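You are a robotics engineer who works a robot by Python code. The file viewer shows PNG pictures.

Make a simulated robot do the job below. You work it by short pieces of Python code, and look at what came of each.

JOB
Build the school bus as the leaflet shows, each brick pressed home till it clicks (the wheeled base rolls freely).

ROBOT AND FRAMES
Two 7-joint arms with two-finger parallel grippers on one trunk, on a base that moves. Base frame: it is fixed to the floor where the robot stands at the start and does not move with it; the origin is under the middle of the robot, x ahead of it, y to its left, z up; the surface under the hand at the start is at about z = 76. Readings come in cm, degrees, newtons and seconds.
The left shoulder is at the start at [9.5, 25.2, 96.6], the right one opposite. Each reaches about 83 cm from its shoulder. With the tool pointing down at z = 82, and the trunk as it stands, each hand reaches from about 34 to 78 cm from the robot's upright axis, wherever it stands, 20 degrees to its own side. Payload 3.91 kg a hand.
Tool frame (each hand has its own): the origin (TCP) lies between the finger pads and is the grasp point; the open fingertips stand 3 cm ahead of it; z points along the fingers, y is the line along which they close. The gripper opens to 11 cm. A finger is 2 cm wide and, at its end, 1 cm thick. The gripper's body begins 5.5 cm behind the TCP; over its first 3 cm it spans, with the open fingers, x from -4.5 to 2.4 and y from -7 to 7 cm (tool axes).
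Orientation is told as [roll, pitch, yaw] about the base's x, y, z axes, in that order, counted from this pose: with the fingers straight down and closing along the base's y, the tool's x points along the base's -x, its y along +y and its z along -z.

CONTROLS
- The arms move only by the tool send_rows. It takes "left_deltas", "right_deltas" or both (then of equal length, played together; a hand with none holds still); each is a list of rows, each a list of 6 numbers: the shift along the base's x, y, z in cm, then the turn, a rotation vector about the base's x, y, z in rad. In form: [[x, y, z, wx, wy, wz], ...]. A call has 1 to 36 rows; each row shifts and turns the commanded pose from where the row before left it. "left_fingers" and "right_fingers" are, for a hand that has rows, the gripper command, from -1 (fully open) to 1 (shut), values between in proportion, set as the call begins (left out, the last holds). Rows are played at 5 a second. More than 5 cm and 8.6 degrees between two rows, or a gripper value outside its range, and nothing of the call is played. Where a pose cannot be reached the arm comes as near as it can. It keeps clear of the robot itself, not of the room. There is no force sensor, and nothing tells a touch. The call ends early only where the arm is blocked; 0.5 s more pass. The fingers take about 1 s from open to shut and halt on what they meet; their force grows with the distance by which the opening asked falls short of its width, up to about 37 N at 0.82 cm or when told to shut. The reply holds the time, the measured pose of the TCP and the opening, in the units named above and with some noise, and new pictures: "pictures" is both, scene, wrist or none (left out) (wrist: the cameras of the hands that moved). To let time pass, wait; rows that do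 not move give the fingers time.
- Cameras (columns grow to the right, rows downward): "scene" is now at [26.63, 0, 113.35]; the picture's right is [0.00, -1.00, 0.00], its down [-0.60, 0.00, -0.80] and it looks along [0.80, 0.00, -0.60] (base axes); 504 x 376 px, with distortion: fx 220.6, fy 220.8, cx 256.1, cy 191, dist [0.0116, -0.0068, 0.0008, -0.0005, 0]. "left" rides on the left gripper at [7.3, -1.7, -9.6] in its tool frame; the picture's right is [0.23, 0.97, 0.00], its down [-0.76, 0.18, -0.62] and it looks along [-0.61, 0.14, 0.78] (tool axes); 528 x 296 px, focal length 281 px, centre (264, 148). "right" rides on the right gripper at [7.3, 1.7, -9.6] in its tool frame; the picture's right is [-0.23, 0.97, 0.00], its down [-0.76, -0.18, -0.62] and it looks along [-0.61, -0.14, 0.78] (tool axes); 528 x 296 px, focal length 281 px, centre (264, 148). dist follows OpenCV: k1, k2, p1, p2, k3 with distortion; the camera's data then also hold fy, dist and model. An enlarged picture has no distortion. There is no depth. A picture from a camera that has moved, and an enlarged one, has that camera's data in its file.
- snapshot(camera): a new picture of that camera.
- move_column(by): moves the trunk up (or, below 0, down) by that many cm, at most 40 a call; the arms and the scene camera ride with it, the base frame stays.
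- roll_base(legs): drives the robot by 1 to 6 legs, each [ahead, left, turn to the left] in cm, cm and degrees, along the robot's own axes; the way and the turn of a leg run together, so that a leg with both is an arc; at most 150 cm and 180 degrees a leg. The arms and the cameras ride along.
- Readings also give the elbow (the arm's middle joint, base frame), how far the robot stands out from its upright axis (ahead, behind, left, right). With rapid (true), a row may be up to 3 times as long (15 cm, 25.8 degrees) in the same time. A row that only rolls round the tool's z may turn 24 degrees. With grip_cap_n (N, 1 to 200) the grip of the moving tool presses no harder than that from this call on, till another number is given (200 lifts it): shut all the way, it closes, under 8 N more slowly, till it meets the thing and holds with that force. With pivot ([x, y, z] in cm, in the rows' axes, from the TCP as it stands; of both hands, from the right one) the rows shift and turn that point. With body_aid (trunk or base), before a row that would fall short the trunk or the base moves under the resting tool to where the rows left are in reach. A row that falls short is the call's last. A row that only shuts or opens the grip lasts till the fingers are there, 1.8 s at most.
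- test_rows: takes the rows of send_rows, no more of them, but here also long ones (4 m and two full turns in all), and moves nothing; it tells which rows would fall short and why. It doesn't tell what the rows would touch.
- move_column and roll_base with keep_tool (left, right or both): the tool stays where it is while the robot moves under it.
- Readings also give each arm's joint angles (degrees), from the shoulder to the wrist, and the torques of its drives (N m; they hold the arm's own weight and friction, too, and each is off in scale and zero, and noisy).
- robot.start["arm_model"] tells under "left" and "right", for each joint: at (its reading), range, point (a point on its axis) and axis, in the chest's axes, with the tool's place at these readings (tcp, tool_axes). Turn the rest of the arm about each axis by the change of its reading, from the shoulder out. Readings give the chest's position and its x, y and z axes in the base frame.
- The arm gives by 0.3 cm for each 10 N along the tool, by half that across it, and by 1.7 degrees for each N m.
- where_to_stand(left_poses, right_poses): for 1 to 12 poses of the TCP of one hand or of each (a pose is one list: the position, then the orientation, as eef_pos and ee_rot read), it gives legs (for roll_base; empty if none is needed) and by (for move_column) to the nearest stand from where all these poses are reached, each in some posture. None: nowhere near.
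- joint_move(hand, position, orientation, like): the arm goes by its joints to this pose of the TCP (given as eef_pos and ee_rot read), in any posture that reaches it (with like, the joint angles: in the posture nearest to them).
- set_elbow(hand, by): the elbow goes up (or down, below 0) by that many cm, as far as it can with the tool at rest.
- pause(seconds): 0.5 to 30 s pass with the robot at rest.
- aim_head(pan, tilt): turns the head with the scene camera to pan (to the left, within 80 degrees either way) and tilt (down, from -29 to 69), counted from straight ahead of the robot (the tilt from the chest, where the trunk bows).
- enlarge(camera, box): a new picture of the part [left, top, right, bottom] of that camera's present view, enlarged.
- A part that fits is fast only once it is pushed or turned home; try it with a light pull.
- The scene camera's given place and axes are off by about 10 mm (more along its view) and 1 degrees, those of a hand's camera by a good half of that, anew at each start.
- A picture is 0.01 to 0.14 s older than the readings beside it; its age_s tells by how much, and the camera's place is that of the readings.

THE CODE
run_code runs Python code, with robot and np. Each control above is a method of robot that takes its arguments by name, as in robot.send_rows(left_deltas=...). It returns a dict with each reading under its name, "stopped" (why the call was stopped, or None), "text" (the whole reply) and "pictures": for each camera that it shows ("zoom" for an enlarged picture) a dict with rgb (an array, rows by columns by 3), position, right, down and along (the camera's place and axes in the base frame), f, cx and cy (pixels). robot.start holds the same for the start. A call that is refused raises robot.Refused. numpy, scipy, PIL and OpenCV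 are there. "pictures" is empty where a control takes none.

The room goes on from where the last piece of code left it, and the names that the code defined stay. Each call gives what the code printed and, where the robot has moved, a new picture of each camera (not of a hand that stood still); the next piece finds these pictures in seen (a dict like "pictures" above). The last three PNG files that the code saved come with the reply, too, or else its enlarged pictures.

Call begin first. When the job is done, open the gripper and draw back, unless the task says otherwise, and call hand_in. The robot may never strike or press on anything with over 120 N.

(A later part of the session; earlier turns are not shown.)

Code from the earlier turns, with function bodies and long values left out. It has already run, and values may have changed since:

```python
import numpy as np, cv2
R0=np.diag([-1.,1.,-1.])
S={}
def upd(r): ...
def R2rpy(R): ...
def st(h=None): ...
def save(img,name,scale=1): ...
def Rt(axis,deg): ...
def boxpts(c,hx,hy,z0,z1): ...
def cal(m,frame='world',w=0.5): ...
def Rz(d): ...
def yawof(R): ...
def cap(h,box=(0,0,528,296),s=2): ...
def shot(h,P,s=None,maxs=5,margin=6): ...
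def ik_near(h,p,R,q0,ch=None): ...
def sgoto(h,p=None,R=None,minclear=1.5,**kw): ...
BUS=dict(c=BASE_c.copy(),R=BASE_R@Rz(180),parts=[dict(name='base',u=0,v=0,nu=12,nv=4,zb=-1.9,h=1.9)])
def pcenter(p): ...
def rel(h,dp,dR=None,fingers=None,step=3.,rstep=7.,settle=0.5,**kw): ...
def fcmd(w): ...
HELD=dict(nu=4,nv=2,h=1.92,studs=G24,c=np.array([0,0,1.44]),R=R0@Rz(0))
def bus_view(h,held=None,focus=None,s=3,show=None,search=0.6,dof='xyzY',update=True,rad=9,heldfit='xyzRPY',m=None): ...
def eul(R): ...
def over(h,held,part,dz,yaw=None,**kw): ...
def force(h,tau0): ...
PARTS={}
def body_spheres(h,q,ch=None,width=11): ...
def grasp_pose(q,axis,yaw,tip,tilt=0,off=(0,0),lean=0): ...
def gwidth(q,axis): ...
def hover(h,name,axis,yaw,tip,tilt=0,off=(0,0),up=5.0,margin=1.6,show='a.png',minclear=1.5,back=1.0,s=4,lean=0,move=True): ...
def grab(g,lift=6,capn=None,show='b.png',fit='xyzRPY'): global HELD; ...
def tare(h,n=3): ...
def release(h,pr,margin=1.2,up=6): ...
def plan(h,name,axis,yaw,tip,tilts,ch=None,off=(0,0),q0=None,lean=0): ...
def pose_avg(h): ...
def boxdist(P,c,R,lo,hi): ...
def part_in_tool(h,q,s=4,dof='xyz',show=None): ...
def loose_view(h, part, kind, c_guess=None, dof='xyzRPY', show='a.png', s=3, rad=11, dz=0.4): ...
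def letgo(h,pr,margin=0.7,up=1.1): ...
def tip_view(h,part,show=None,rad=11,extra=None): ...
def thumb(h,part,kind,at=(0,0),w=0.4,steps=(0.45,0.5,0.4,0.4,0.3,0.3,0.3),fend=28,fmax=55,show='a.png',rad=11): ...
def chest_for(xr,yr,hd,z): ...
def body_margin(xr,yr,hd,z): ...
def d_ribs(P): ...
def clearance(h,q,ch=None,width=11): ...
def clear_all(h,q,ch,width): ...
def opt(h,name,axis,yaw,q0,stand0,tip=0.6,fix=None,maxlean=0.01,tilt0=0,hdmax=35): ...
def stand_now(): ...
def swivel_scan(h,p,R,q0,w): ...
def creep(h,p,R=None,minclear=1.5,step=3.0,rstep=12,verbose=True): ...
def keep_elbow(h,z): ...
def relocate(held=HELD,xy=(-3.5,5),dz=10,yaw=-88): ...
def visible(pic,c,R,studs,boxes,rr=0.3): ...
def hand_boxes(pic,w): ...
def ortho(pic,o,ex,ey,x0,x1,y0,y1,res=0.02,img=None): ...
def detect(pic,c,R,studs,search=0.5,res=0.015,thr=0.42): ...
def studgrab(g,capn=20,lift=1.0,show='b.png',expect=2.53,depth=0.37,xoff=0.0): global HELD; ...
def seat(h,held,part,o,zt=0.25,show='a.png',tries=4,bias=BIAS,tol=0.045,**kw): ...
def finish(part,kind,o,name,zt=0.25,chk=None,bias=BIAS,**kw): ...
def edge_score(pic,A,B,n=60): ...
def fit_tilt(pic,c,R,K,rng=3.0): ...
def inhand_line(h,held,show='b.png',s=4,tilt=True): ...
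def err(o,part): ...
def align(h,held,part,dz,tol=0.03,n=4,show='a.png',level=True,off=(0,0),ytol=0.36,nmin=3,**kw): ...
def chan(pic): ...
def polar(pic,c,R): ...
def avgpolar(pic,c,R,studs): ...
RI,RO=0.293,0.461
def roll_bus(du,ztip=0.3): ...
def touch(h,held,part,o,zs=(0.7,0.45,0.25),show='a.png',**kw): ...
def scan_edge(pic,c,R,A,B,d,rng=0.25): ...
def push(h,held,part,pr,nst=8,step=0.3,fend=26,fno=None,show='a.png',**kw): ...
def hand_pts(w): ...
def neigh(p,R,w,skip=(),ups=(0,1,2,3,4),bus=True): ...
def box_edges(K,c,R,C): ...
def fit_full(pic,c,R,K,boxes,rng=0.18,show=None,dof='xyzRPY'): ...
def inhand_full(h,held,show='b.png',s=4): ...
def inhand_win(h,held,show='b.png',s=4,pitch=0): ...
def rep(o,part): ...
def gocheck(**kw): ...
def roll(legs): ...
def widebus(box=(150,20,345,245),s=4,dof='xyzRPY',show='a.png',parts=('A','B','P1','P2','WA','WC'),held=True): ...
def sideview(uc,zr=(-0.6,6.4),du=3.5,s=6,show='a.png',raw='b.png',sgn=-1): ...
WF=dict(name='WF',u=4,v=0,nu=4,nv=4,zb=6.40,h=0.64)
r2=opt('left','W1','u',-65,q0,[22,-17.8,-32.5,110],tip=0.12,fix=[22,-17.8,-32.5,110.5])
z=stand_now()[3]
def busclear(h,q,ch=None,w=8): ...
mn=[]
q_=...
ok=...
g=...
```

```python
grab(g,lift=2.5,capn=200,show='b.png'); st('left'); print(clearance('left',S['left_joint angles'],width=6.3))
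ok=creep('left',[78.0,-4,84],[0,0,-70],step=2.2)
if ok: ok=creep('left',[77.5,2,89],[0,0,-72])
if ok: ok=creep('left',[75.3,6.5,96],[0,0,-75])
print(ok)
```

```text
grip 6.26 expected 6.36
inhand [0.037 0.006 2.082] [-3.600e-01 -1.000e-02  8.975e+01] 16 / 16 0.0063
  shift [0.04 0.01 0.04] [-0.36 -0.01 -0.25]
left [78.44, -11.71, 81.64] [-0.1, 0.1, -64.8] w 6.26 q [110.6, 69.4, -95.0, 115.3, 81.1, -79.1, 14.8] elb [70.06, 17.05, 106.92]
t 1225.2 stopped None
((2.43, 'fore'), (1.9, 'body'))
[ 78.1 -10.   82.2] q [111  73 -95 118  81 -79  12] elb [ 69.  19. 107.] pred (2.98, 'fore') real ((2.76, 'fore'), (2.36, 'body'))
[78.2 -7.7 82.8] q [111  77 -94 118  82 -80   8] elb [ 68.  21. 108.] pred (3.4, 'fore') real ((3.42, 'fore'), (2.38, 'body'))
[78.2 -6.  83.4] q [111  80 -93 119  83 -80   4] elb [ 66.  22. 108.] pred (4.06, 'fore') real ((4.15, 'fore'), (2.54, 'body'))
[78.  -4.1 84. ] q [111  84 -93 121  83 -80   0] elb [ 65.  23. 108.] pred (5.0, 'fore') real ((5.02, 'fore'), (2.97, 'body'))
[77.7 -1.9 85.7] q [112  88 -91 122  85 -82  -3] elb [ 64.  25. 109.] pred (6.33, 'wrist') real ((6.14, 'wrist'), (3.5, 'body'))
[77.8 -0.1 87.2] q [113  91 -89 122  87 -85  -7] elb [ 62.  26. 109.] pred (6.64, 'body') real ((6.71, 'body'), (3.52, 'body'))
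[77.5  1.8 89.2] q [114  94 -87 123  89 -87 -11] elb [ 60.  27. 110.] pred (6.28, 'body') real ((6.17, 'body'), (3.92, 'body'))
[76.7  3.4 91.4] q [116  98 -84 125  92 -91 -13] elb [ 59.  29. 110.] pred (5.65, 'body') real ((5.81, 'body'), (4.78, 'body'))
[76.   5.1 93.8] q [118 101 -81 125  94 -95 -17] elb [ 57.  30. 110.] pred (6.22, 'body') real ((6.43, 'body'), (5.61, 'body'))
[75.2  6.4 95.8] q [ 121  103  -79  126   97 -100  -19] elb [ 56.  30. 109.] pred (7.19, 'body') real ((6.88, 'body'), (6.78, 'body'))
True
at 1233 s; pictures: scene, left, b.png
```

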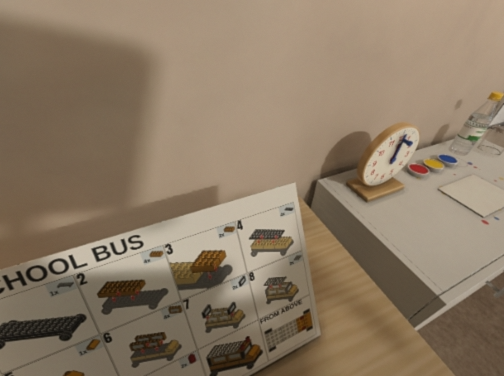

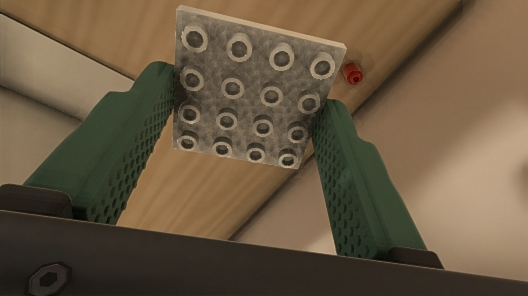

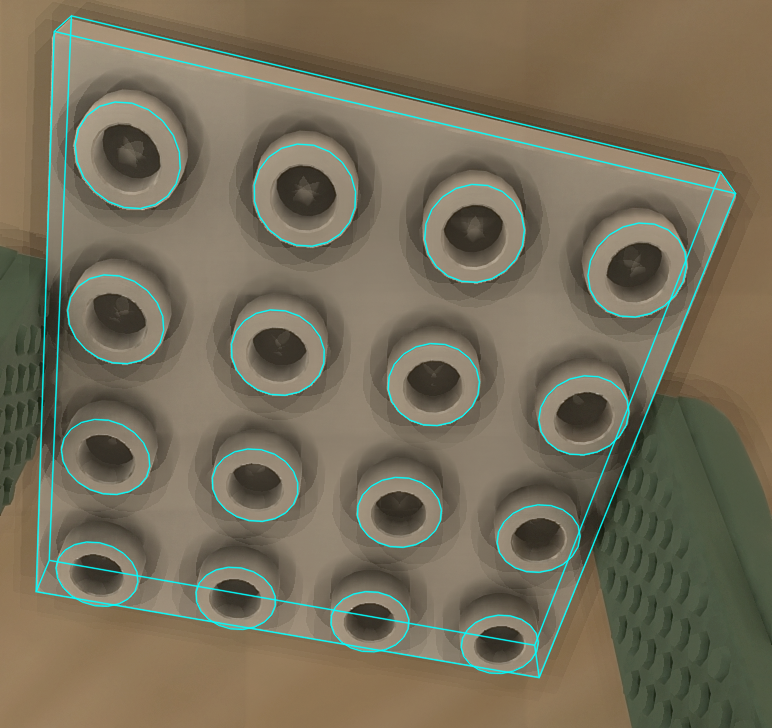

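```python
z=stand_now()[3]; mn=[]
for sd in([22,-17.8,-32.5],[18.3,-17.8,-32.5],[18.3,-17.8,-24],[18.3,-17.8,-16],[18.3,-17.8,0],[18.3,-10,0],[18.3,-2,0]):
    ch=chest_for(*sd,z); b=busclear('left',S['left_joint angles'],ch); cl=clearance('left',S['left_joint angles'],ch,6.3); mn+=[b[0],cl[0][0],cl[1][0]]; print(sd,b,cl)
if min(mn)>3:
    x_,y_,h_,_=stand_now(); d=Rz(-h_)@[18.2-x_,-17.8-y_,0]; roll([[float(d[0]),float(d[1]),0]])
    roll([[0,0,-stand_now()[2]]]); x_,y_,h_,_=stand_now(); roll([[18.2-x_,-2.1-y_,0]]); st(); print(stand_now())
```

```text
[22, -17.8, -32.5] (14.4, 'finger') ((7.06, 'body'), (7.01, 'body'))
[18.3, -17.8, -32.5] (11.1, 'finger') ((6.39, 'body'), (10.7, 'body'))
[18.3, -17.8, -24] (8.1, 'finger') ((13.63, 'body'), (15.43, 'body'))
[18.3, -17.8, -16] (5.8, 'finger') ((20.32, 'body'), (20.94, 'body'))
[18.3, -17.8, 0] (9.6, 'finger') ((32.99, 'body'), (34.54, 'body'))
[18.3, -10, 0] (16.1, 'finger') ((40.02, 'body'), (35.2, 'body'))
[18.3, -2, 0] (23.5, 'finger') ((47.47, 'body'), (35.88, 'body'))
[18.18, -17.41, -32.4] None []
[18.58, -17.62, 0.1] None []
[18.11, -2.12, -0.3] None []
left [49.6, 46.79, 95.89] [-0.2, 0.1, -42.1] w 6.26 q [120.9, 103.0, -78.9, 125.8, 96.8, -99.4, -18.9] elb [20.85, 56.08, 109.52]
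right [34.62, -46.08, 108.05] [0.1, 0.0, 150.2] w 10.97 q [96.7, 138.1, -35.8, 140.0, -49.7, 98.6, 43.5] elb [4.71, -51.07, 120.36]
t 1238.8 stopped None
[18.11, -2.12, -0.3, 109.99]
at 1239 s; pictures: scene, right, left
```

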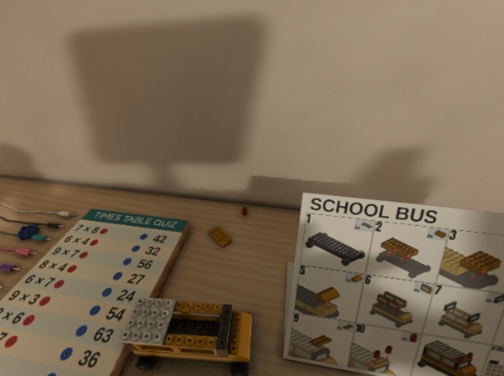

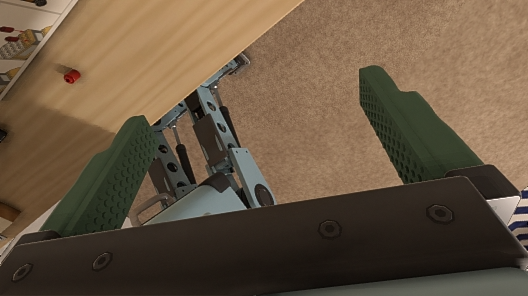

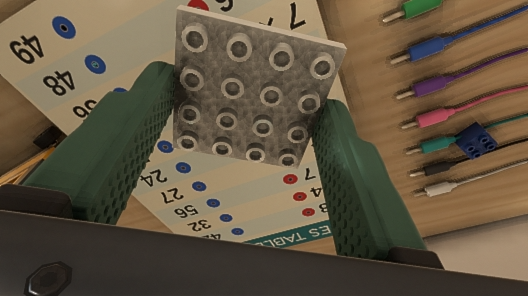

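```python
sgoto('left',[55,30,96],[0,0,-70]); sgoto('left',[54,12,94],[0,0,-90]); upd(robot.pause(seconds=0.5))
print(eul(R0@HELD['R']).round(1))
o=bus_view('left',HELD,pcenter(WF),show=None,search=0.7,rad=13); rep(o,WF)
kw=dict(rad=13,s=4,dof='xyzRPY',update=False)
o=align('left',HELD,WF,2.0,off=(0.3,0),tol=0.08,n=3,show=None,rad=13,s=4)
o=align('left',HELD,WF,0.95,off=(0.25,0),tol=0.05,n=3,show='a.png',**kw)
```

```text
[-0.4 -0.  89.8]
err [-1.188  0.272  5.331] rpy [ 0.07 -0.35 -0.65] | bus [53.61 10.77 79.65] -89.73 2 / 2 0.0 | held [0.04 0.01 2.08] 16
err [-1.182  0.274  5.335] rpy [ 0.08 -0.48 -0.63] | bus [53.6  10.77 79.64] -89.76 2 / 2 0.0 | held [0.04 0.01 2.09] 16
Traceback (most recent call last):
  File "code185", line 6, in <module>
    o=align('left',HELD,WF,2.0,off=(0.3,0),tol=0.08,n=3,show=None,rad=13,s=4)
  File "code105", line 11, in align
    if o['i']['n']<nmin: raise RuntimeError('bus fit poor')
                         ^^^^^^^^^^^^^^^^^^^^^^^^^^^^^^^^^^
RuntimeError: bus fit poor
at 1243 s; pictures: scene, left, 3749_zoom.png, 3750_zoom.png, 3751_zoom.png
```

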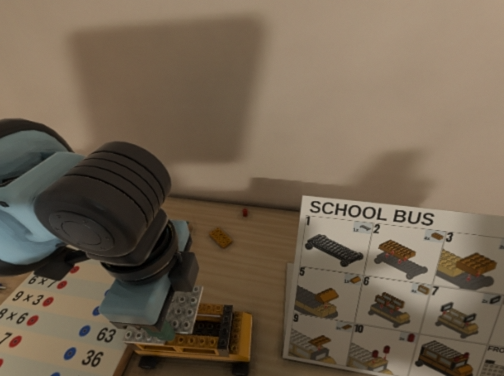

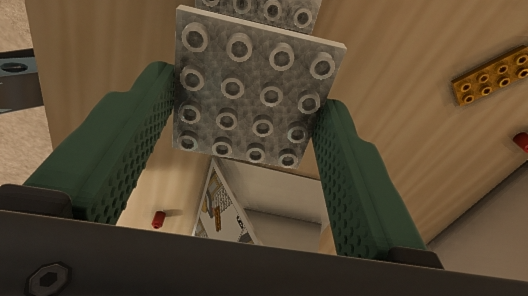

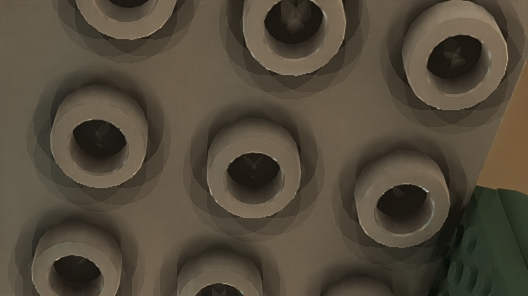

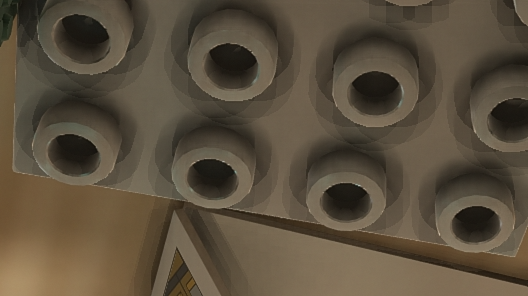

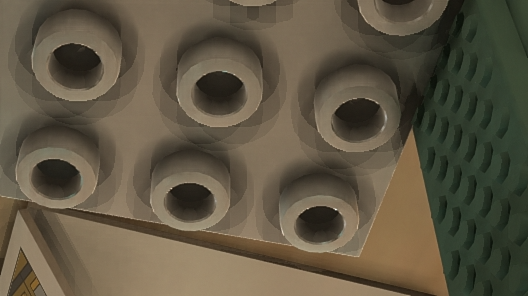

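```python
e,a=err(o,WF)
rel('left',o['R']@[0.3-e[0],-e[1],0],Rz(-a[2]),step=1.0,settle=0); rel('left',[0,0,1.4-e[2]],step=1.0)
m=cap('left',(160,0,360,215),4); o=bus_view('left',HELD,None,m=m,dof='xyzY',search=0.45,update=False,show='a.png'); rep(o,WF)
```

```text
err [0.148 0.05  1.311] rpy [ 0.15 -0.62  0.11] | bus [53.58 10.63 79.56] -89.99 5 / 5 0.0061 | held [0.03 0.01 2.09] 16
at 1246 s; pictures: scene, left, a.png
```

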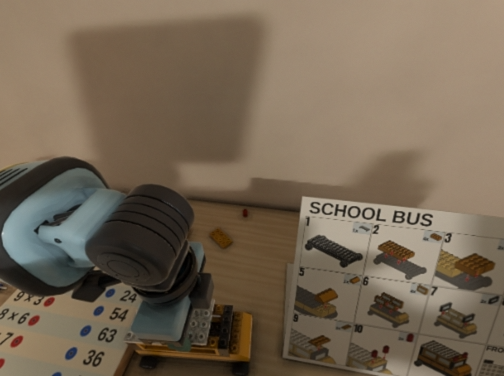

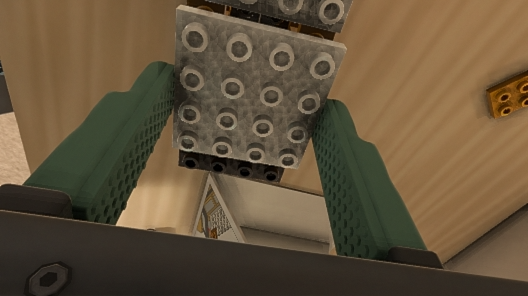

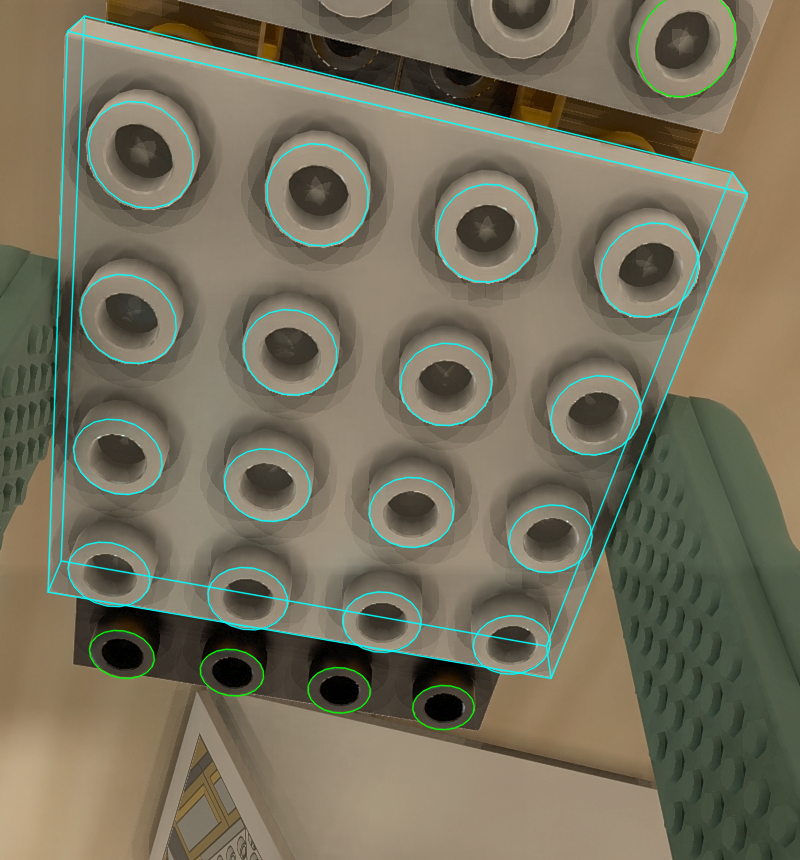

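```python
def vw(part,box=(160,0,360,215),dof='xyzY',show='a.png',tau=None,heldfit='xyzRPY',s=4):
    m=cap('left',box,s); o=bus_view('left',HELD,None,m=m,dof=dof,search=0.35,update=False,show=show,heldfit=heldfit)
    if o['i']['n']>=4: BUS['c']=o['c'].copy(); BUS['R']=Rz(yawof(o['R']))@Rt([0,1,0],0.28)
    if tau is not None: print('F',force('left',tau).round(1),end=' ')
    e,a=rep(o,part); return o,e,a
BUS['R']=Rz(yawof(o['R']))@Rt([0,1,0],0.28); BUS['c']=o['c'].copy()
o,e,a=vw(WF); tau=tare('left',2)
rel('left',o['R']@[0.2-e[0],-e[1],0.8-e[2]],step=0.4); o,e,a=vw(WF,tau=tau)
rel('left',o['R']@[(0.15-e[0])*(abs(0.15-e[0])>0.06),-e[1]*(abs(e[1])>0.04),0.52-e[2]],step=0.4); o,e,a=vw(WF,tau=tau)
zc=0.52
rel('left',[0,0,-0.2]); zc-=0.2; o,e,a=vw(WF,tau=tau)
```

```text
err [0.152 0.059 1.275] rpy [ 0.15 -0.91  0.02] | bus [53.57 10.67 79.59] -89.9 5 / 5 0.0048 | held [0.03 0.01 2.09] 16
F [-0.6  0.2 -0.4] err [ 0.159 -0.039  0.914] rpy [ 0.16 -0.84  0.02] | bus [53.6  10.68 79.59] -89.95 5 / 5 0.0086 | held [0.03 0.01 2.09] 16
F [-0.1 -0.9 -0.5] err [ 0.155 -0.045  0.535] rpy [ 0.17 -0.77  0.02] | bus [53.62 10.68 79.66] -89.93 5 / 5 0.0081 | held [0.03 0.01 2.09] 16
F [-1.1 -0.2  1.8] err [ 0.15  -0.044  0.388] rpy [ 0.17 -0.74  0.04] | bus [53.5  10.71 79.63] -89.91 5 / 5 0.0101 | held [0.03 0.01 2.09] 16
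at 1250 s; pictures: scene, left, a.png
```

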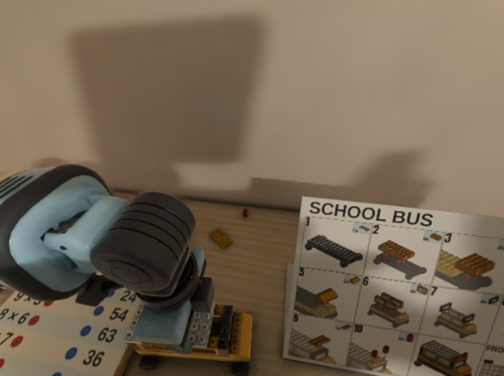

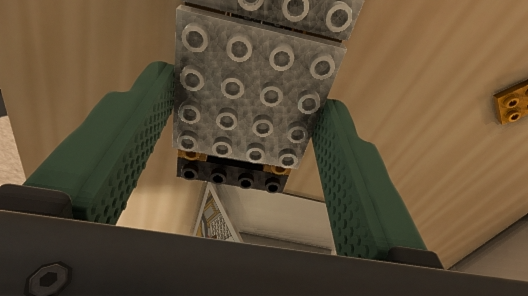

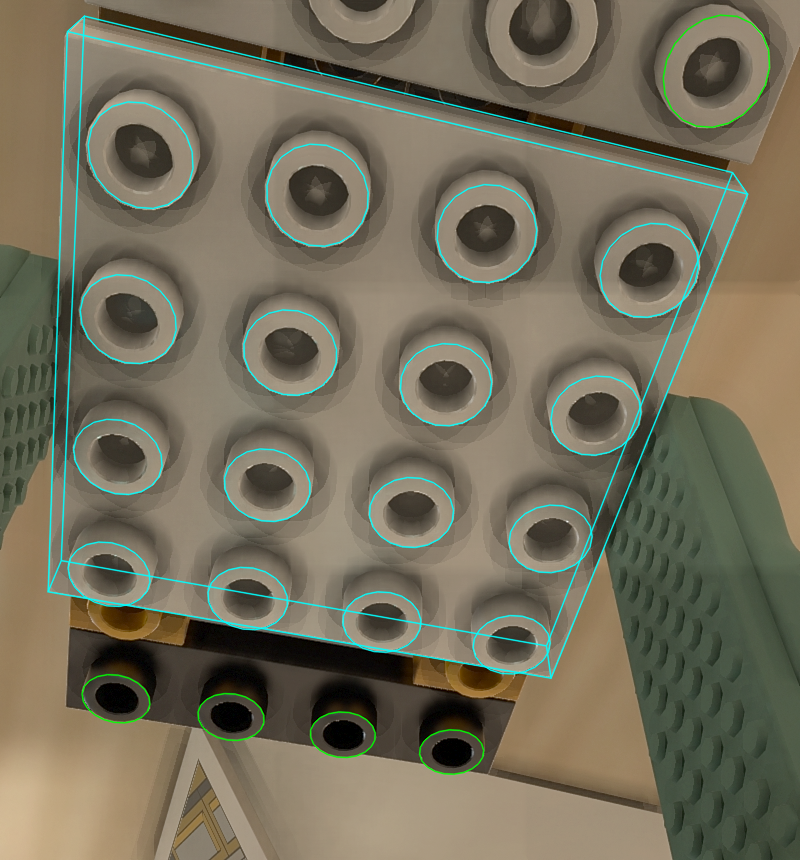

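```python
rel('left',[0,0,0.13]); zc+=0.13
rel('left',o['R']@[-0.2,0.05,0],step=0.2); o,e,a=vw(WF,tau=tau)
```

```text
F [ 0.9 -0.3 -1.2] err [-0.008  0.04   0.479] rpy [ 0.1  -0.75  0.02] | bus [53.59 10.77 79.6 ] -89.96 6 / 6 0.0068 | held [0.03 0.01 2.09] 16
at 1252 s; pictures: scene, a.png
```

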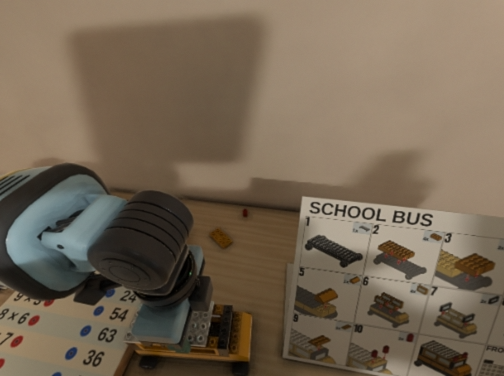

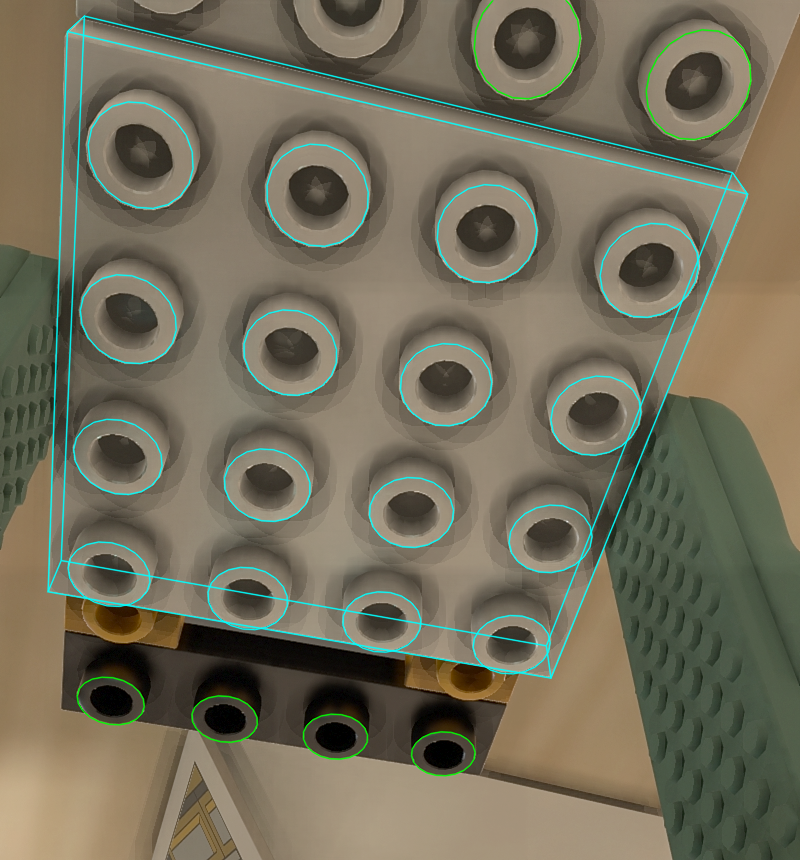

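```python
zc=0.48; c0=HELD['c'].copy()
rel('left',[0,0,0.15-zc]); zc=0.15; o,e,a=vw(WF,tau=tau)
if e[2]<0.36:
    prev=e[2]
    for k in range(7):
        rel('left',[0,0,-0.25]); zc-=0.25; print(round(zc,2),end=' '); o,e,a=vw(WF,tau=tau); F=force('left',tau)
        if np.linalg.norm(HELD['c']-c0)>0.12 or F[2]>27 or (e[2]<0.05 and abs(prev-e[2])<0.03 and F[2]>23): break
        prev=e[2]
```

```text
F [-0.   0.5  3.6] err [0.028 0.013 0.304] rpy [ 0.11 -0.7  -0.01] | bus [53.53 10.79 79.67] -89.94 6 / 6 0.0031 | held [0.03 0.01 2.09] 16
-0.1 F [-2.3  0.2  7.5] err [0.029 0.014 0.297] rpy [ 0.08 -0.72  0.01] | bus [53.54 10.77 79.67] -89.97 6 / 6 0.0052 | held [0.03 0.01 2.09] 16
-0.35 F [-1.8 -0.3 15. ] err [0.031 0.017 0.265] rpy [ 0.1  -0.81 -0.02] | bus [53.56 10.7  79.64] -89.92 6 / 6 0.0079 | held [0.03 0.01 2.09] 16
-0.6 F [-2.  -0.4 18. ] err [0.03  0.016 0.243] rpy [ 0.14 -0.81 -0.01] | bus [53.55 10.61 79.65] -89.89 6 / 6 0.0068 | held [0.03 0.01 2.09] 16
-0.85 F [-2.5  0.3 17.4] err [ 0.031  0.019 -0.031] rpy [ 0.12 -0.66 -0.01] | bus [53.51 10.62 79.64] -89.94 6 / 6 0.0078 | held [0.03 0.01 2.08] 16
-1.1 F [-0.  -0.7 24.3] err [ 0.024  0.014 -0.013] rpy [ 0.01 -0.51  0.04] | bus [53.59 10.59 79.57] -90.05 6 / 6 0.0049 | held [0.03 0.01 2.07] 16
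at 1258 s; pictures: scene, left, a.png
```

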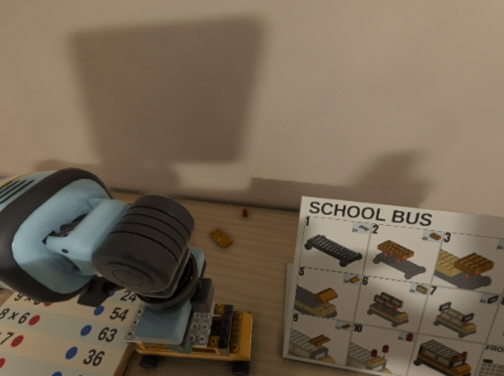

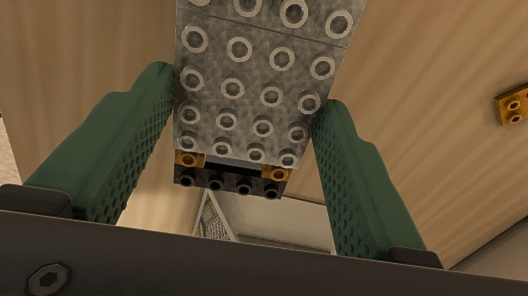

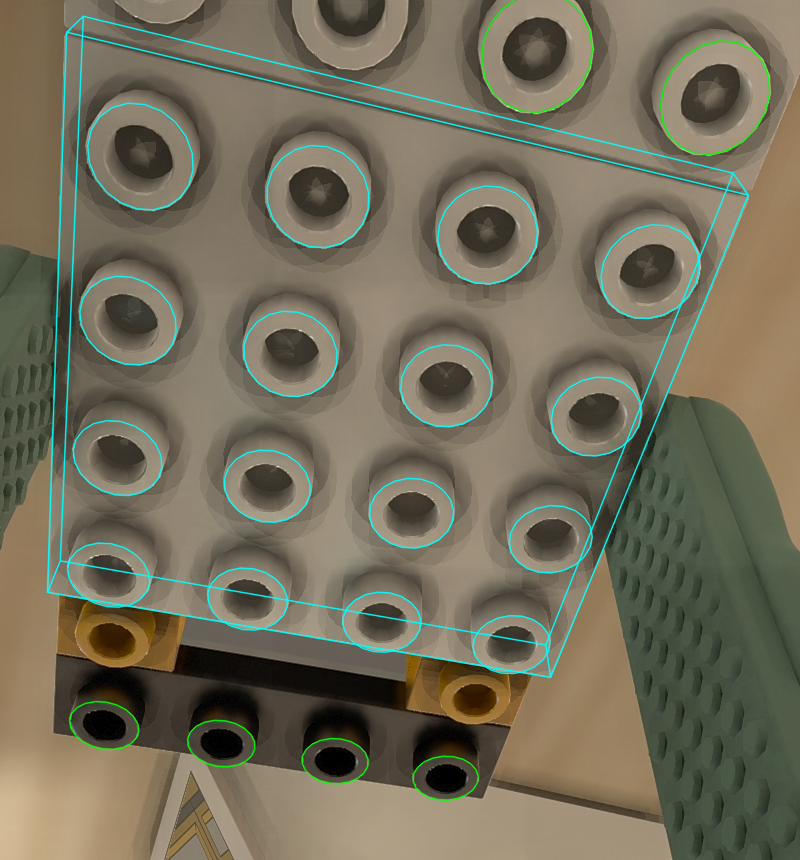

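```python
release('left',dict(zc=zc,e=e,tau=tau),margin=1.4,up=4)
BUS['parts'].append(WF); PARTS['W1']['placed']=True; BUS['R']=Rz(yawof(BUS['R']))
res=gocheck(show='b.png',names=['WR','WF','KF'])
YPp=dict(name='YP',u=8,v=0,nu=2,nv=4,zb=6.40,h=0.64,rot=90)
plan('left','YP','u',-43,0.12,[0])
p_,R_=grasp_pose(PARTS['YP'],'u',-43,0.12); print(neigh(p_,R_,7.8,skip=('YP',)), R_[:,0], PARTS['YP']['R'][:,1])
sgoto('left',[74,13,93],[0,0,-50],fingers=fcmd(7.8))
g=hover('left','YP','u',-43,0.12,off=(0,-0.2),up=4.0,margin=1.3,s=4)
print(g['p'].round(2),R2rpy(g['R']).round(1))
```

```text
F [ 1.  -0.1 -0. ]
bus [53.43 10.83 79.58] [ 2.000e-02  2.500e-01 -8.997e+01] 38 / 38 0.0069
   KF [ 0.026 -0.006 -0.03 ] 0.02 4 0.0051
   WR [-0.003 -0.002  0.004] -0.04 16 0.0039
   WF [ 0.01   0.003 -0.011] 0.0 16 0.0018
YP u 0 [77.3 11.4 79. ] [  0.   0. -43.] [108.  23. -91.  74.  81. -81.   9.] e 0.0 [(15.12, 'wrist'), (5.49, 'body')]
{} [-0.73550331  0.67752113  0.        ] [-0.73550331  0.67752113  0.        ]
YP at [77.34 11.56 77.15] 47.29 8 / 8 0.0029 moved [0.05 0.19 0.15]
path [(14.89, 'wrist'), (5.29, 'body')]
[77.49 11.42 79.19] [  0.    0.  -42.7]
at 1266 s; pictures: scene, left, b.png, a.png
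```

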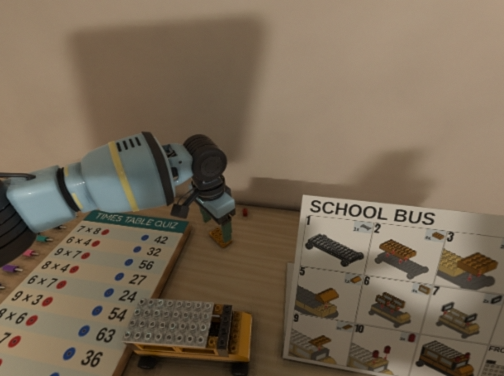

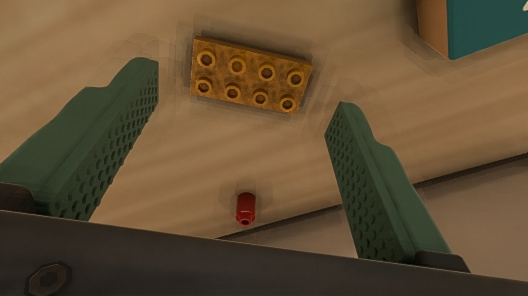

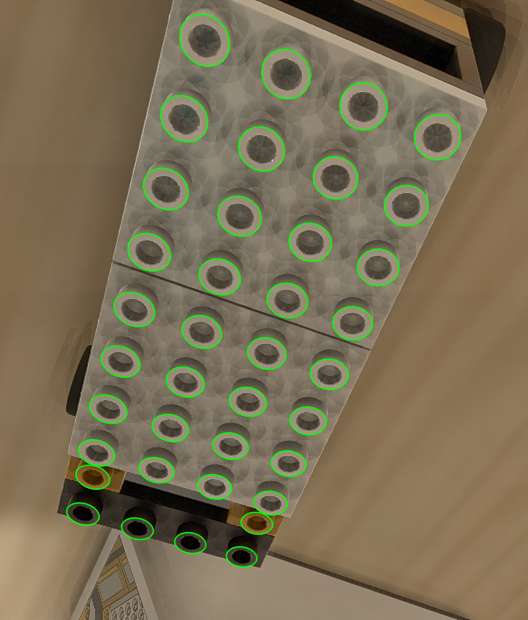

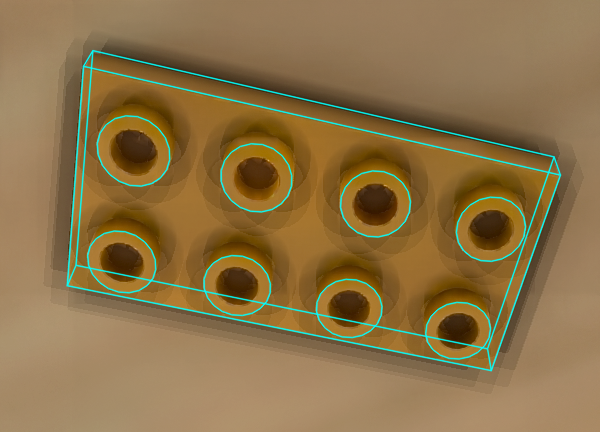

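```python
grab(g,lift=5,capn=200,show='b.png')
print(HELD['c'].round(3),eul(R0@HELD['R']).round(2))
sgoto('left',[72,11,93],[0,0,-75])
over('left',HELD,YPp,3.5,yaw=-90); upd(robot.pause(seconds=0.5)); st('left')
o=bus_view('left',HELD,pcenter(YPp),show='a.png',search=0.7,rad=13); e,a=rep(o,YPp)
```

```text
grip 6.27 expected 6.36
inhand [0.014 0.01  2.142] [-5.400e-01  5.000e-02  8.944e+01] 8 / 8 0.0022
  shift [-0.19  0.01  0.1 ] [-0.54  0.05 -0.56]
[0.014 0.01  2.142] [-5.400e-01  5.000e-02  8.944e+01]
left [53.33, 6.08, 92.41] [0.4, 0.6, -89.4] w 6.27 q [118.7, 28.5, -84.9, 129.2, 91.5, -94.8, 11.0] elb [55.72, 36.53, 109.03]
t 1275.1 stopped None
err [-0.038 -0.306  3.571] rpy [ 0.37 -0.72 -0.11] | bus [53.65 10.82 79.65] -89.89 6 / 6 0.0074 | held [0.01 0.01 2.14] 8
at 1275 s; pictures: scene, left, b.png, a.png
```

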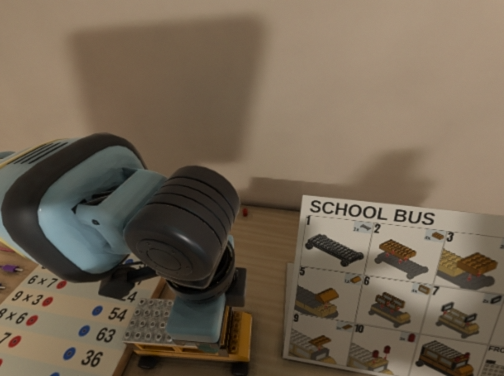

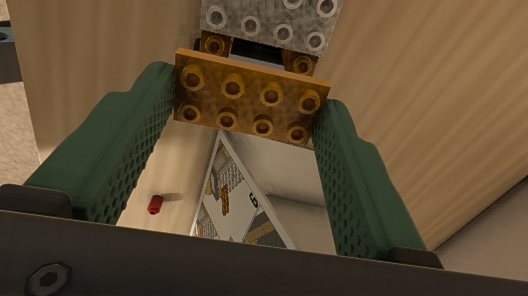

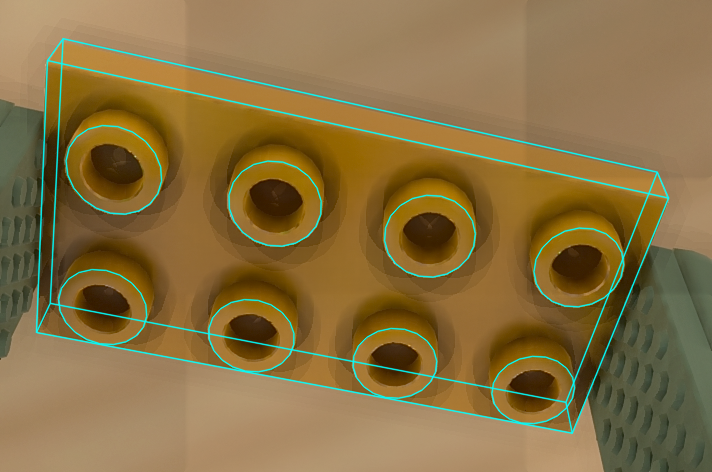

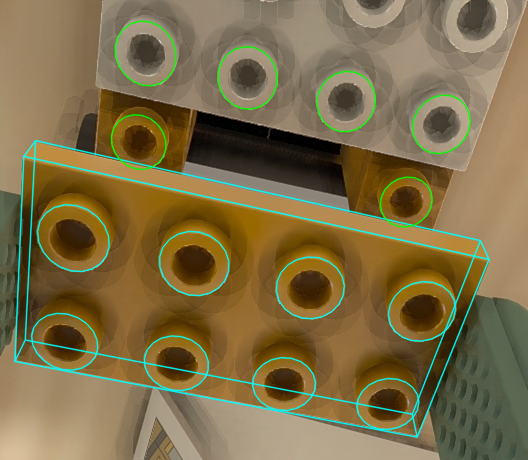

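```python
box=(160,0,360,160)
rel('left',o['R']@[0.25-e[0],-e[1],0],step=1.0,settle=0); rel('left',[0,0,1.3-e[2]],step=1.0); o,e,a=vw(YPp,box); tau=tare('left',2)
rel('left',o['R']@[0.2-e[0],-e[1],0.85-e[2]],step=0.4); o,e,a=vw(YPp,box,tau=tau)
if e[0]>0.08:
    rel('left',o['R']@[(0.16-e[0])*(abs(0.16-e[0])>0.06),-e[1]*(abs(e[1])>0.04),0.52-e[2]],step=0.4); o,e,a=vw(YPp,box,tau=tau)
    zc=0.52; rel('left',[0,0,-0.2]); zc-=0.2; o,e,a=vw(YPp,box,tau=tau)
```

```text
err [0.222 0.166 1.352] rpy [ 0.37 -0.4   0.02] | bus [53.64 10.7  79.64] -90.06 5 / 5 0.0077 | held [0.02 0.01 2.14] 8
F [ 0.2 -0.3 -0.5] err [ 0.127 -0.011  0.823] rpy [ 0.44 -0.58  0.03] | bus [53.67 10.77 79.53] -90.04 5 / 5 0.0071 | held [0.01 0.01 2.14] 8
F [ 0.3 -0.2 -0.1] err [ 0.125 -0.008  0.527] rpy [ 0.44 -0.56 -0.03] | bus [53.59 10.81 79.66] -89.99 5 / 5 0.0051 | held [0.01 0.01 2.13] 8
F [ 1.2 -0.2  1.5] err [ 0.115 -0.014  0.428] rpy [ 0.32 -0.47 -0.02] | bus [53.63 10.75 79.68] -90.0 5 / 5 0.0051 | held [0.02 0.01 2.13] 8
at 1281 s; pictures: scene, left, a.png
```

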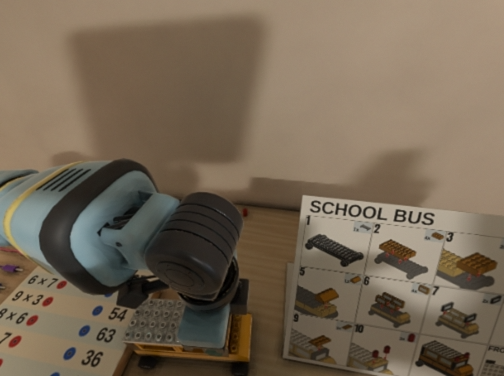

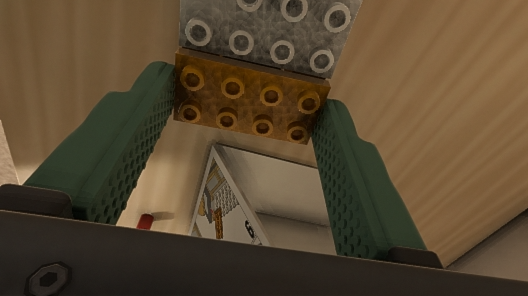

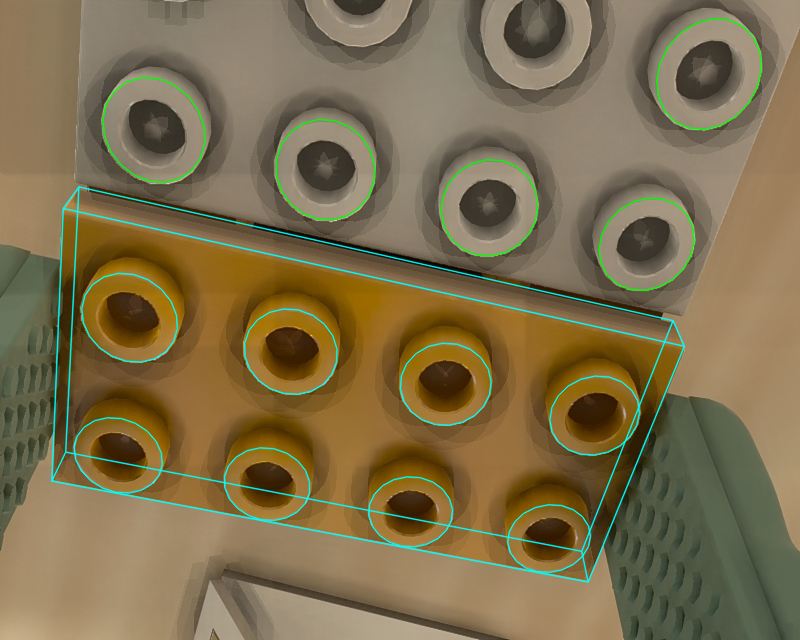

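```python
rel('left',[0,0,0.16]); zc+=0.16
rel('left',o['R']@[-0.17,0.0,0],step=0.2); o,e,a=vw(YPp,box,tau=tau); c0=HELD['c'].copy()
if np.abs(e[:2]).max()<0.065:
    rel('left',[0,0,0.18-zc]); zc=0.18; o,e,a=vw(YPp,box,tau=tau)
    if e[2]<0.39:
        prev=e[2]
        for k in range(7):
            rel('left',[0,0,-0.22]); zc-=0.22; print(round(zc,2),end=' '); o,e,a=vw(YPp,box,tau=tau); F=force('left',tau)
            if np.linalg.norm(HELD['c']-c0)>0.12 or F[2]>23 or (e[2]<0.06 and abs(prev-e[2])<0.03 and F[2]>18): break
            prev=e[2]
```

```text
F [ 0.3 -0.2  1.9] err [ 0.006 -0.028  0.476] rpy [ 0.41 -0.48 -0.05] | bus [53.58 10.76 79.62] -89.99 6 / 6 0.0076 | held [0.02 0.01 2.13] 8
F [ 1.  -0.9  3.9] err [ 0.028 -0.009  0.343] rpy [ 0.41 -0.59 -0.06] | bus [53.66 10.74 79.66] -89.96 6 / 6 0.0075 | held [0.02 0.01 2.13] 8
-0.04 F [-0.1 -0.2  8.8] err [ 0.026 -0.009  0.331] rpy [ 0.39 -0.62 -0.06] | bus [53.66 10.7  79.66] -89.97 6 / 6 0.0077 | held [0.02 0.01 2.13] 8
-0.26 F [ 0.2 -1.2 11.7] err [ 0.027 -0.006  0.295] rpy [ 0.57 -0.7  -0.06] | bus [53.65 10.75 79.66] -89.99 6 / 6 0.0087 | held [0.02 0.01 2.13] 8
-0.48 F [-1.1 -0.  13.3] err [ 0.025 -0.001  0.076] rpy [ 0.68 -0.64 -0.02] | bus [53.67 10.75 79.62] -90.01 6 / 6 0.0071 | held [0.02 0.01 2.13] 8
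-0.7 F [ 0.8 -1.9 15.5] err [ 0.024 -0.005  0.043] rpy [ 0.52 -0.71 -0.04] | bus [53.75 10.7  79.62] -90.06 6 / 6 0.0057 | held [0.01 0.01 2.13] 8
-0.92 F [ 0.8 -0.2 22.2] err [ 0.022 -0.006  0.005] rpy [ 0.   -0.75 -0.05] | bus [53.71 10.78 79.59] -90.14 6 / 6 0.0057 | held [0.02 0.01 2.1 ] 8
-1.14 F [-0.8  0.5 27.7] err [ 0.025 -0.004  0.003] rpy [ 0.03 -0.89 -0.04] | bus [53.7  10.67 79.71] -90.06 6 / 6 0.0059 | held [0.02 0.02 2.08] 8
at 1291 s; pictures: scene, left, a.png
```

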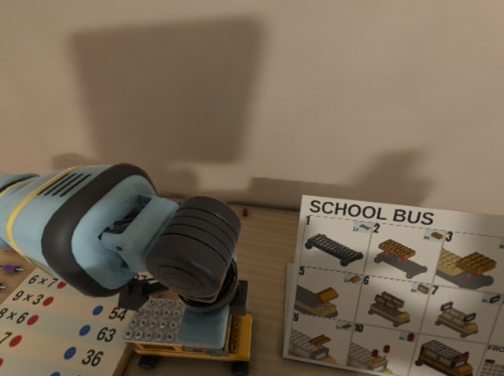

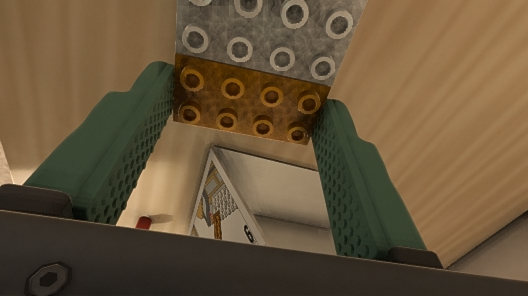

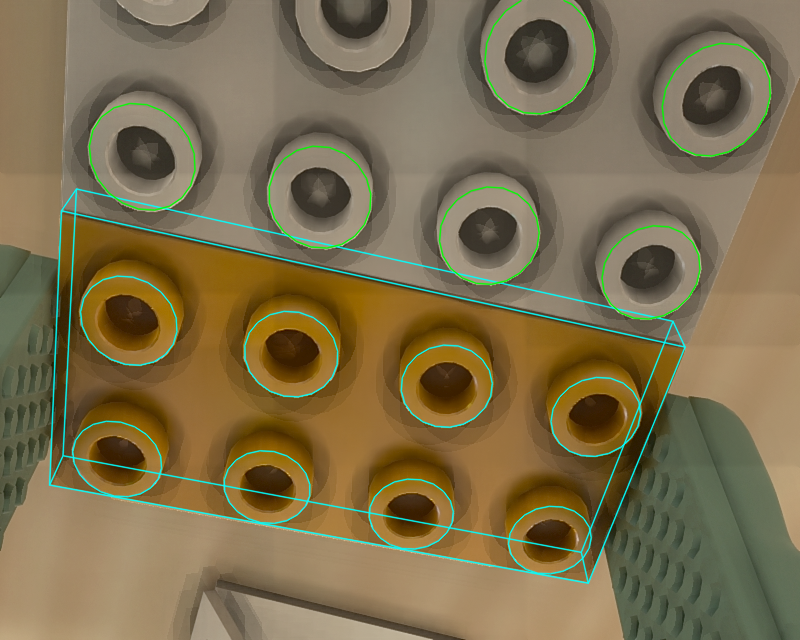

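```python
release('left',dict(zc=zc,e=e,tau=tau),margin=1.4,up=4)
BUS['parts'].append(YPp); PARTS['YP']['placed']=True; BUS['R']=Rz(yawof(BUS['R']))
res=gocheck(show='b.png',names=['WR','WF','YP'])
for yw in(-5,-20,-35):
    PARTS['R2']['R']=Rz(yw)
    plan('left','R2','v',yw,0.4,[-15,-20,-25,-30],q0=[108,10,-91,60,81,-81,40])
print(RO)
```

```text
F [ 2.1 -0.3 -0.5]
bus [53.48 10.86 79.58] [ -0.     0.27 -90.11] 40 / 40 0.005
   WR [-0.002 -0.001  0.003] -0.03 16 0.0032
   WF [ 0.01   0.003 -0.012] 0.02 16 0.0021
   YP [-0.002 -0.003  0.001] -0.02 8 0.0032
R2 v -15 [85.5  5.7 79.5] [  0. -15.  -5.] [104.  10. -82.  56.  64. -74.  42.] e 0.0 [(12.24, 'fore'), (1.45, 'body')]
R2 v -20 [85.3  5.7 79.5] [  0. -20.  -5.] [102.  13. -82.  63.  58. -72.  47.] e 0.0 [(12.16, 'fore'), (2.32, 'body')]
R2 v -25 [85.1  5.7 79.5] [  0. -25.  -5.] [100.  15. -80.  69.  51. -70.  51.] e 0.0 [(11.46, 'wrist'), (2.7, 'finger')]
R2 v -30 [84.9  5.7 79.4] [ -0. -30.  -5.] [ 97.  17. -79.  73.  44. -69.  55.] e 0.0 [(10.81, 'wrist'), (2.7, 'finger')]
R2 v -15 [85.5  5.8 79.5] [  0. -15. -20.] [103.  11. -81.  56.  67. -72.  25.] e 0.0 [(13.49, 'fore'), (0.05, 'body')]
R2 v -20 [85.4  5.9 79.5] [  0. -20. -20.] [101.  15. -79.  63.  61. -69.  29.] e 0.0 [(13.82, 'fore'), (0.89, 'body')]
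R2 v -25 [85.2  6.  79.5] [  0. -25. -20.] [ 98.  17. -77.  69.  56. -67.  33.] e 0.0 [(13.5, 'wrist'), (1.72, 'body')]
R2 v -30 [85.   6.  79.4] [ -0. -30. -20.] [ 95.  20. -75.  74.  49. -64.  35.] e 0.0 [(13.3, 'wrist'), (2.16, 'finger')]
R2 v -15 [85.6  6.  79.5] [  0. -15. -35.] [103.  12. -79.  55.  70. -71.   7.] e 0.0 [(14.66, 'fore'), (-1.23, 'body')]
R2 v -20 [85.5  6.1 79.5] [  0. -20. -35.] [100.  15. -77.  62.  66. -68.  10.] e 0.0 [(15.39, 'fore'), (-0.48, 'body')]
R2 v -25 [85.3  6.2 79.5] [  0. -25. -35.] [ 97.  18. -74.  67.  62. -64.  12.] e 0.0 [(15.76, 'wrist'), (0.27, 'body')]
R2 v -30 [85.1  6.3 79.4] [  0. -30. -35.] [ 94.  21. -72.  72.  58. -61.  14.] e 0.0 [(16.01, 'wrist'), (1.01, 'body')]
0.461
at 1296 s; pictures: scene, left, b.png
```

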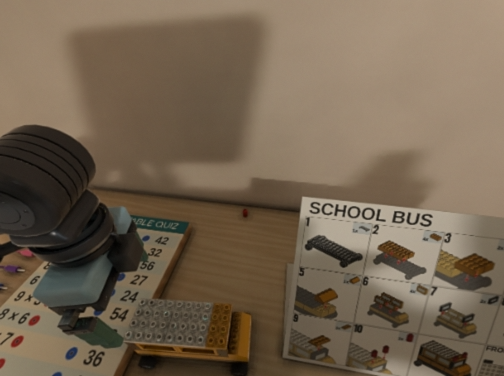

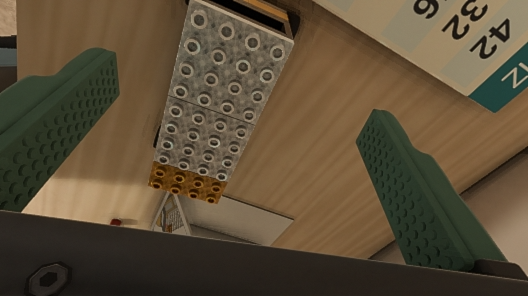

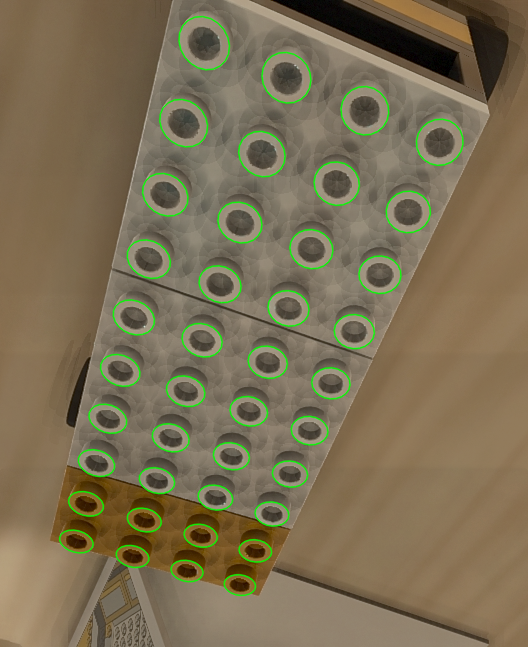

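```python
PARTS['R2']['R']=Rz(-5)
sgoto('left',[70,12,95],[0,0,-40],fingers=fcmd(3.6))
sgoto('left',[81,6.3,88],[0,-22,-5])
g=hover('left','R2','v',-5,0.3,tilt=-22,up=3.0,margin=2.0,back=1.2,s=6)
print(g['p'].round(2),R2rpy(g['R']).round(1)); st('left'); print(clearance('left',S['left_joint angles'],width=3.6))
m=cal(shot('left',g['q']['c']+boxpts([0,0],1.2,1.2,-2.4,0),s=6,margin=8)); save(m,'b.png',2)
```

```text
R2 at [86.45  5.87 78.28] -5.0 1 / 1 0.0 moved [0.3  0.27 0.  ]
path [(10.84, 'wrist'), (2.4, 'body')]
[85.52  5.96 79.38] [ -0. -22.  -5.]
left [83.91, 5.9, 82.39] [0.2, -22.1, -5.2] w 3.63 q [109.7, 17.2, -89.9, 72.8, 63.3, -70.9, 54.7] elb [57.49, 30.0, 103.65]
t 1301.1 stopped None
((10.75, 'wrist'), (3.84, 'body'))
at 1301 s; pictures: scene, left, a.png, b.png
```

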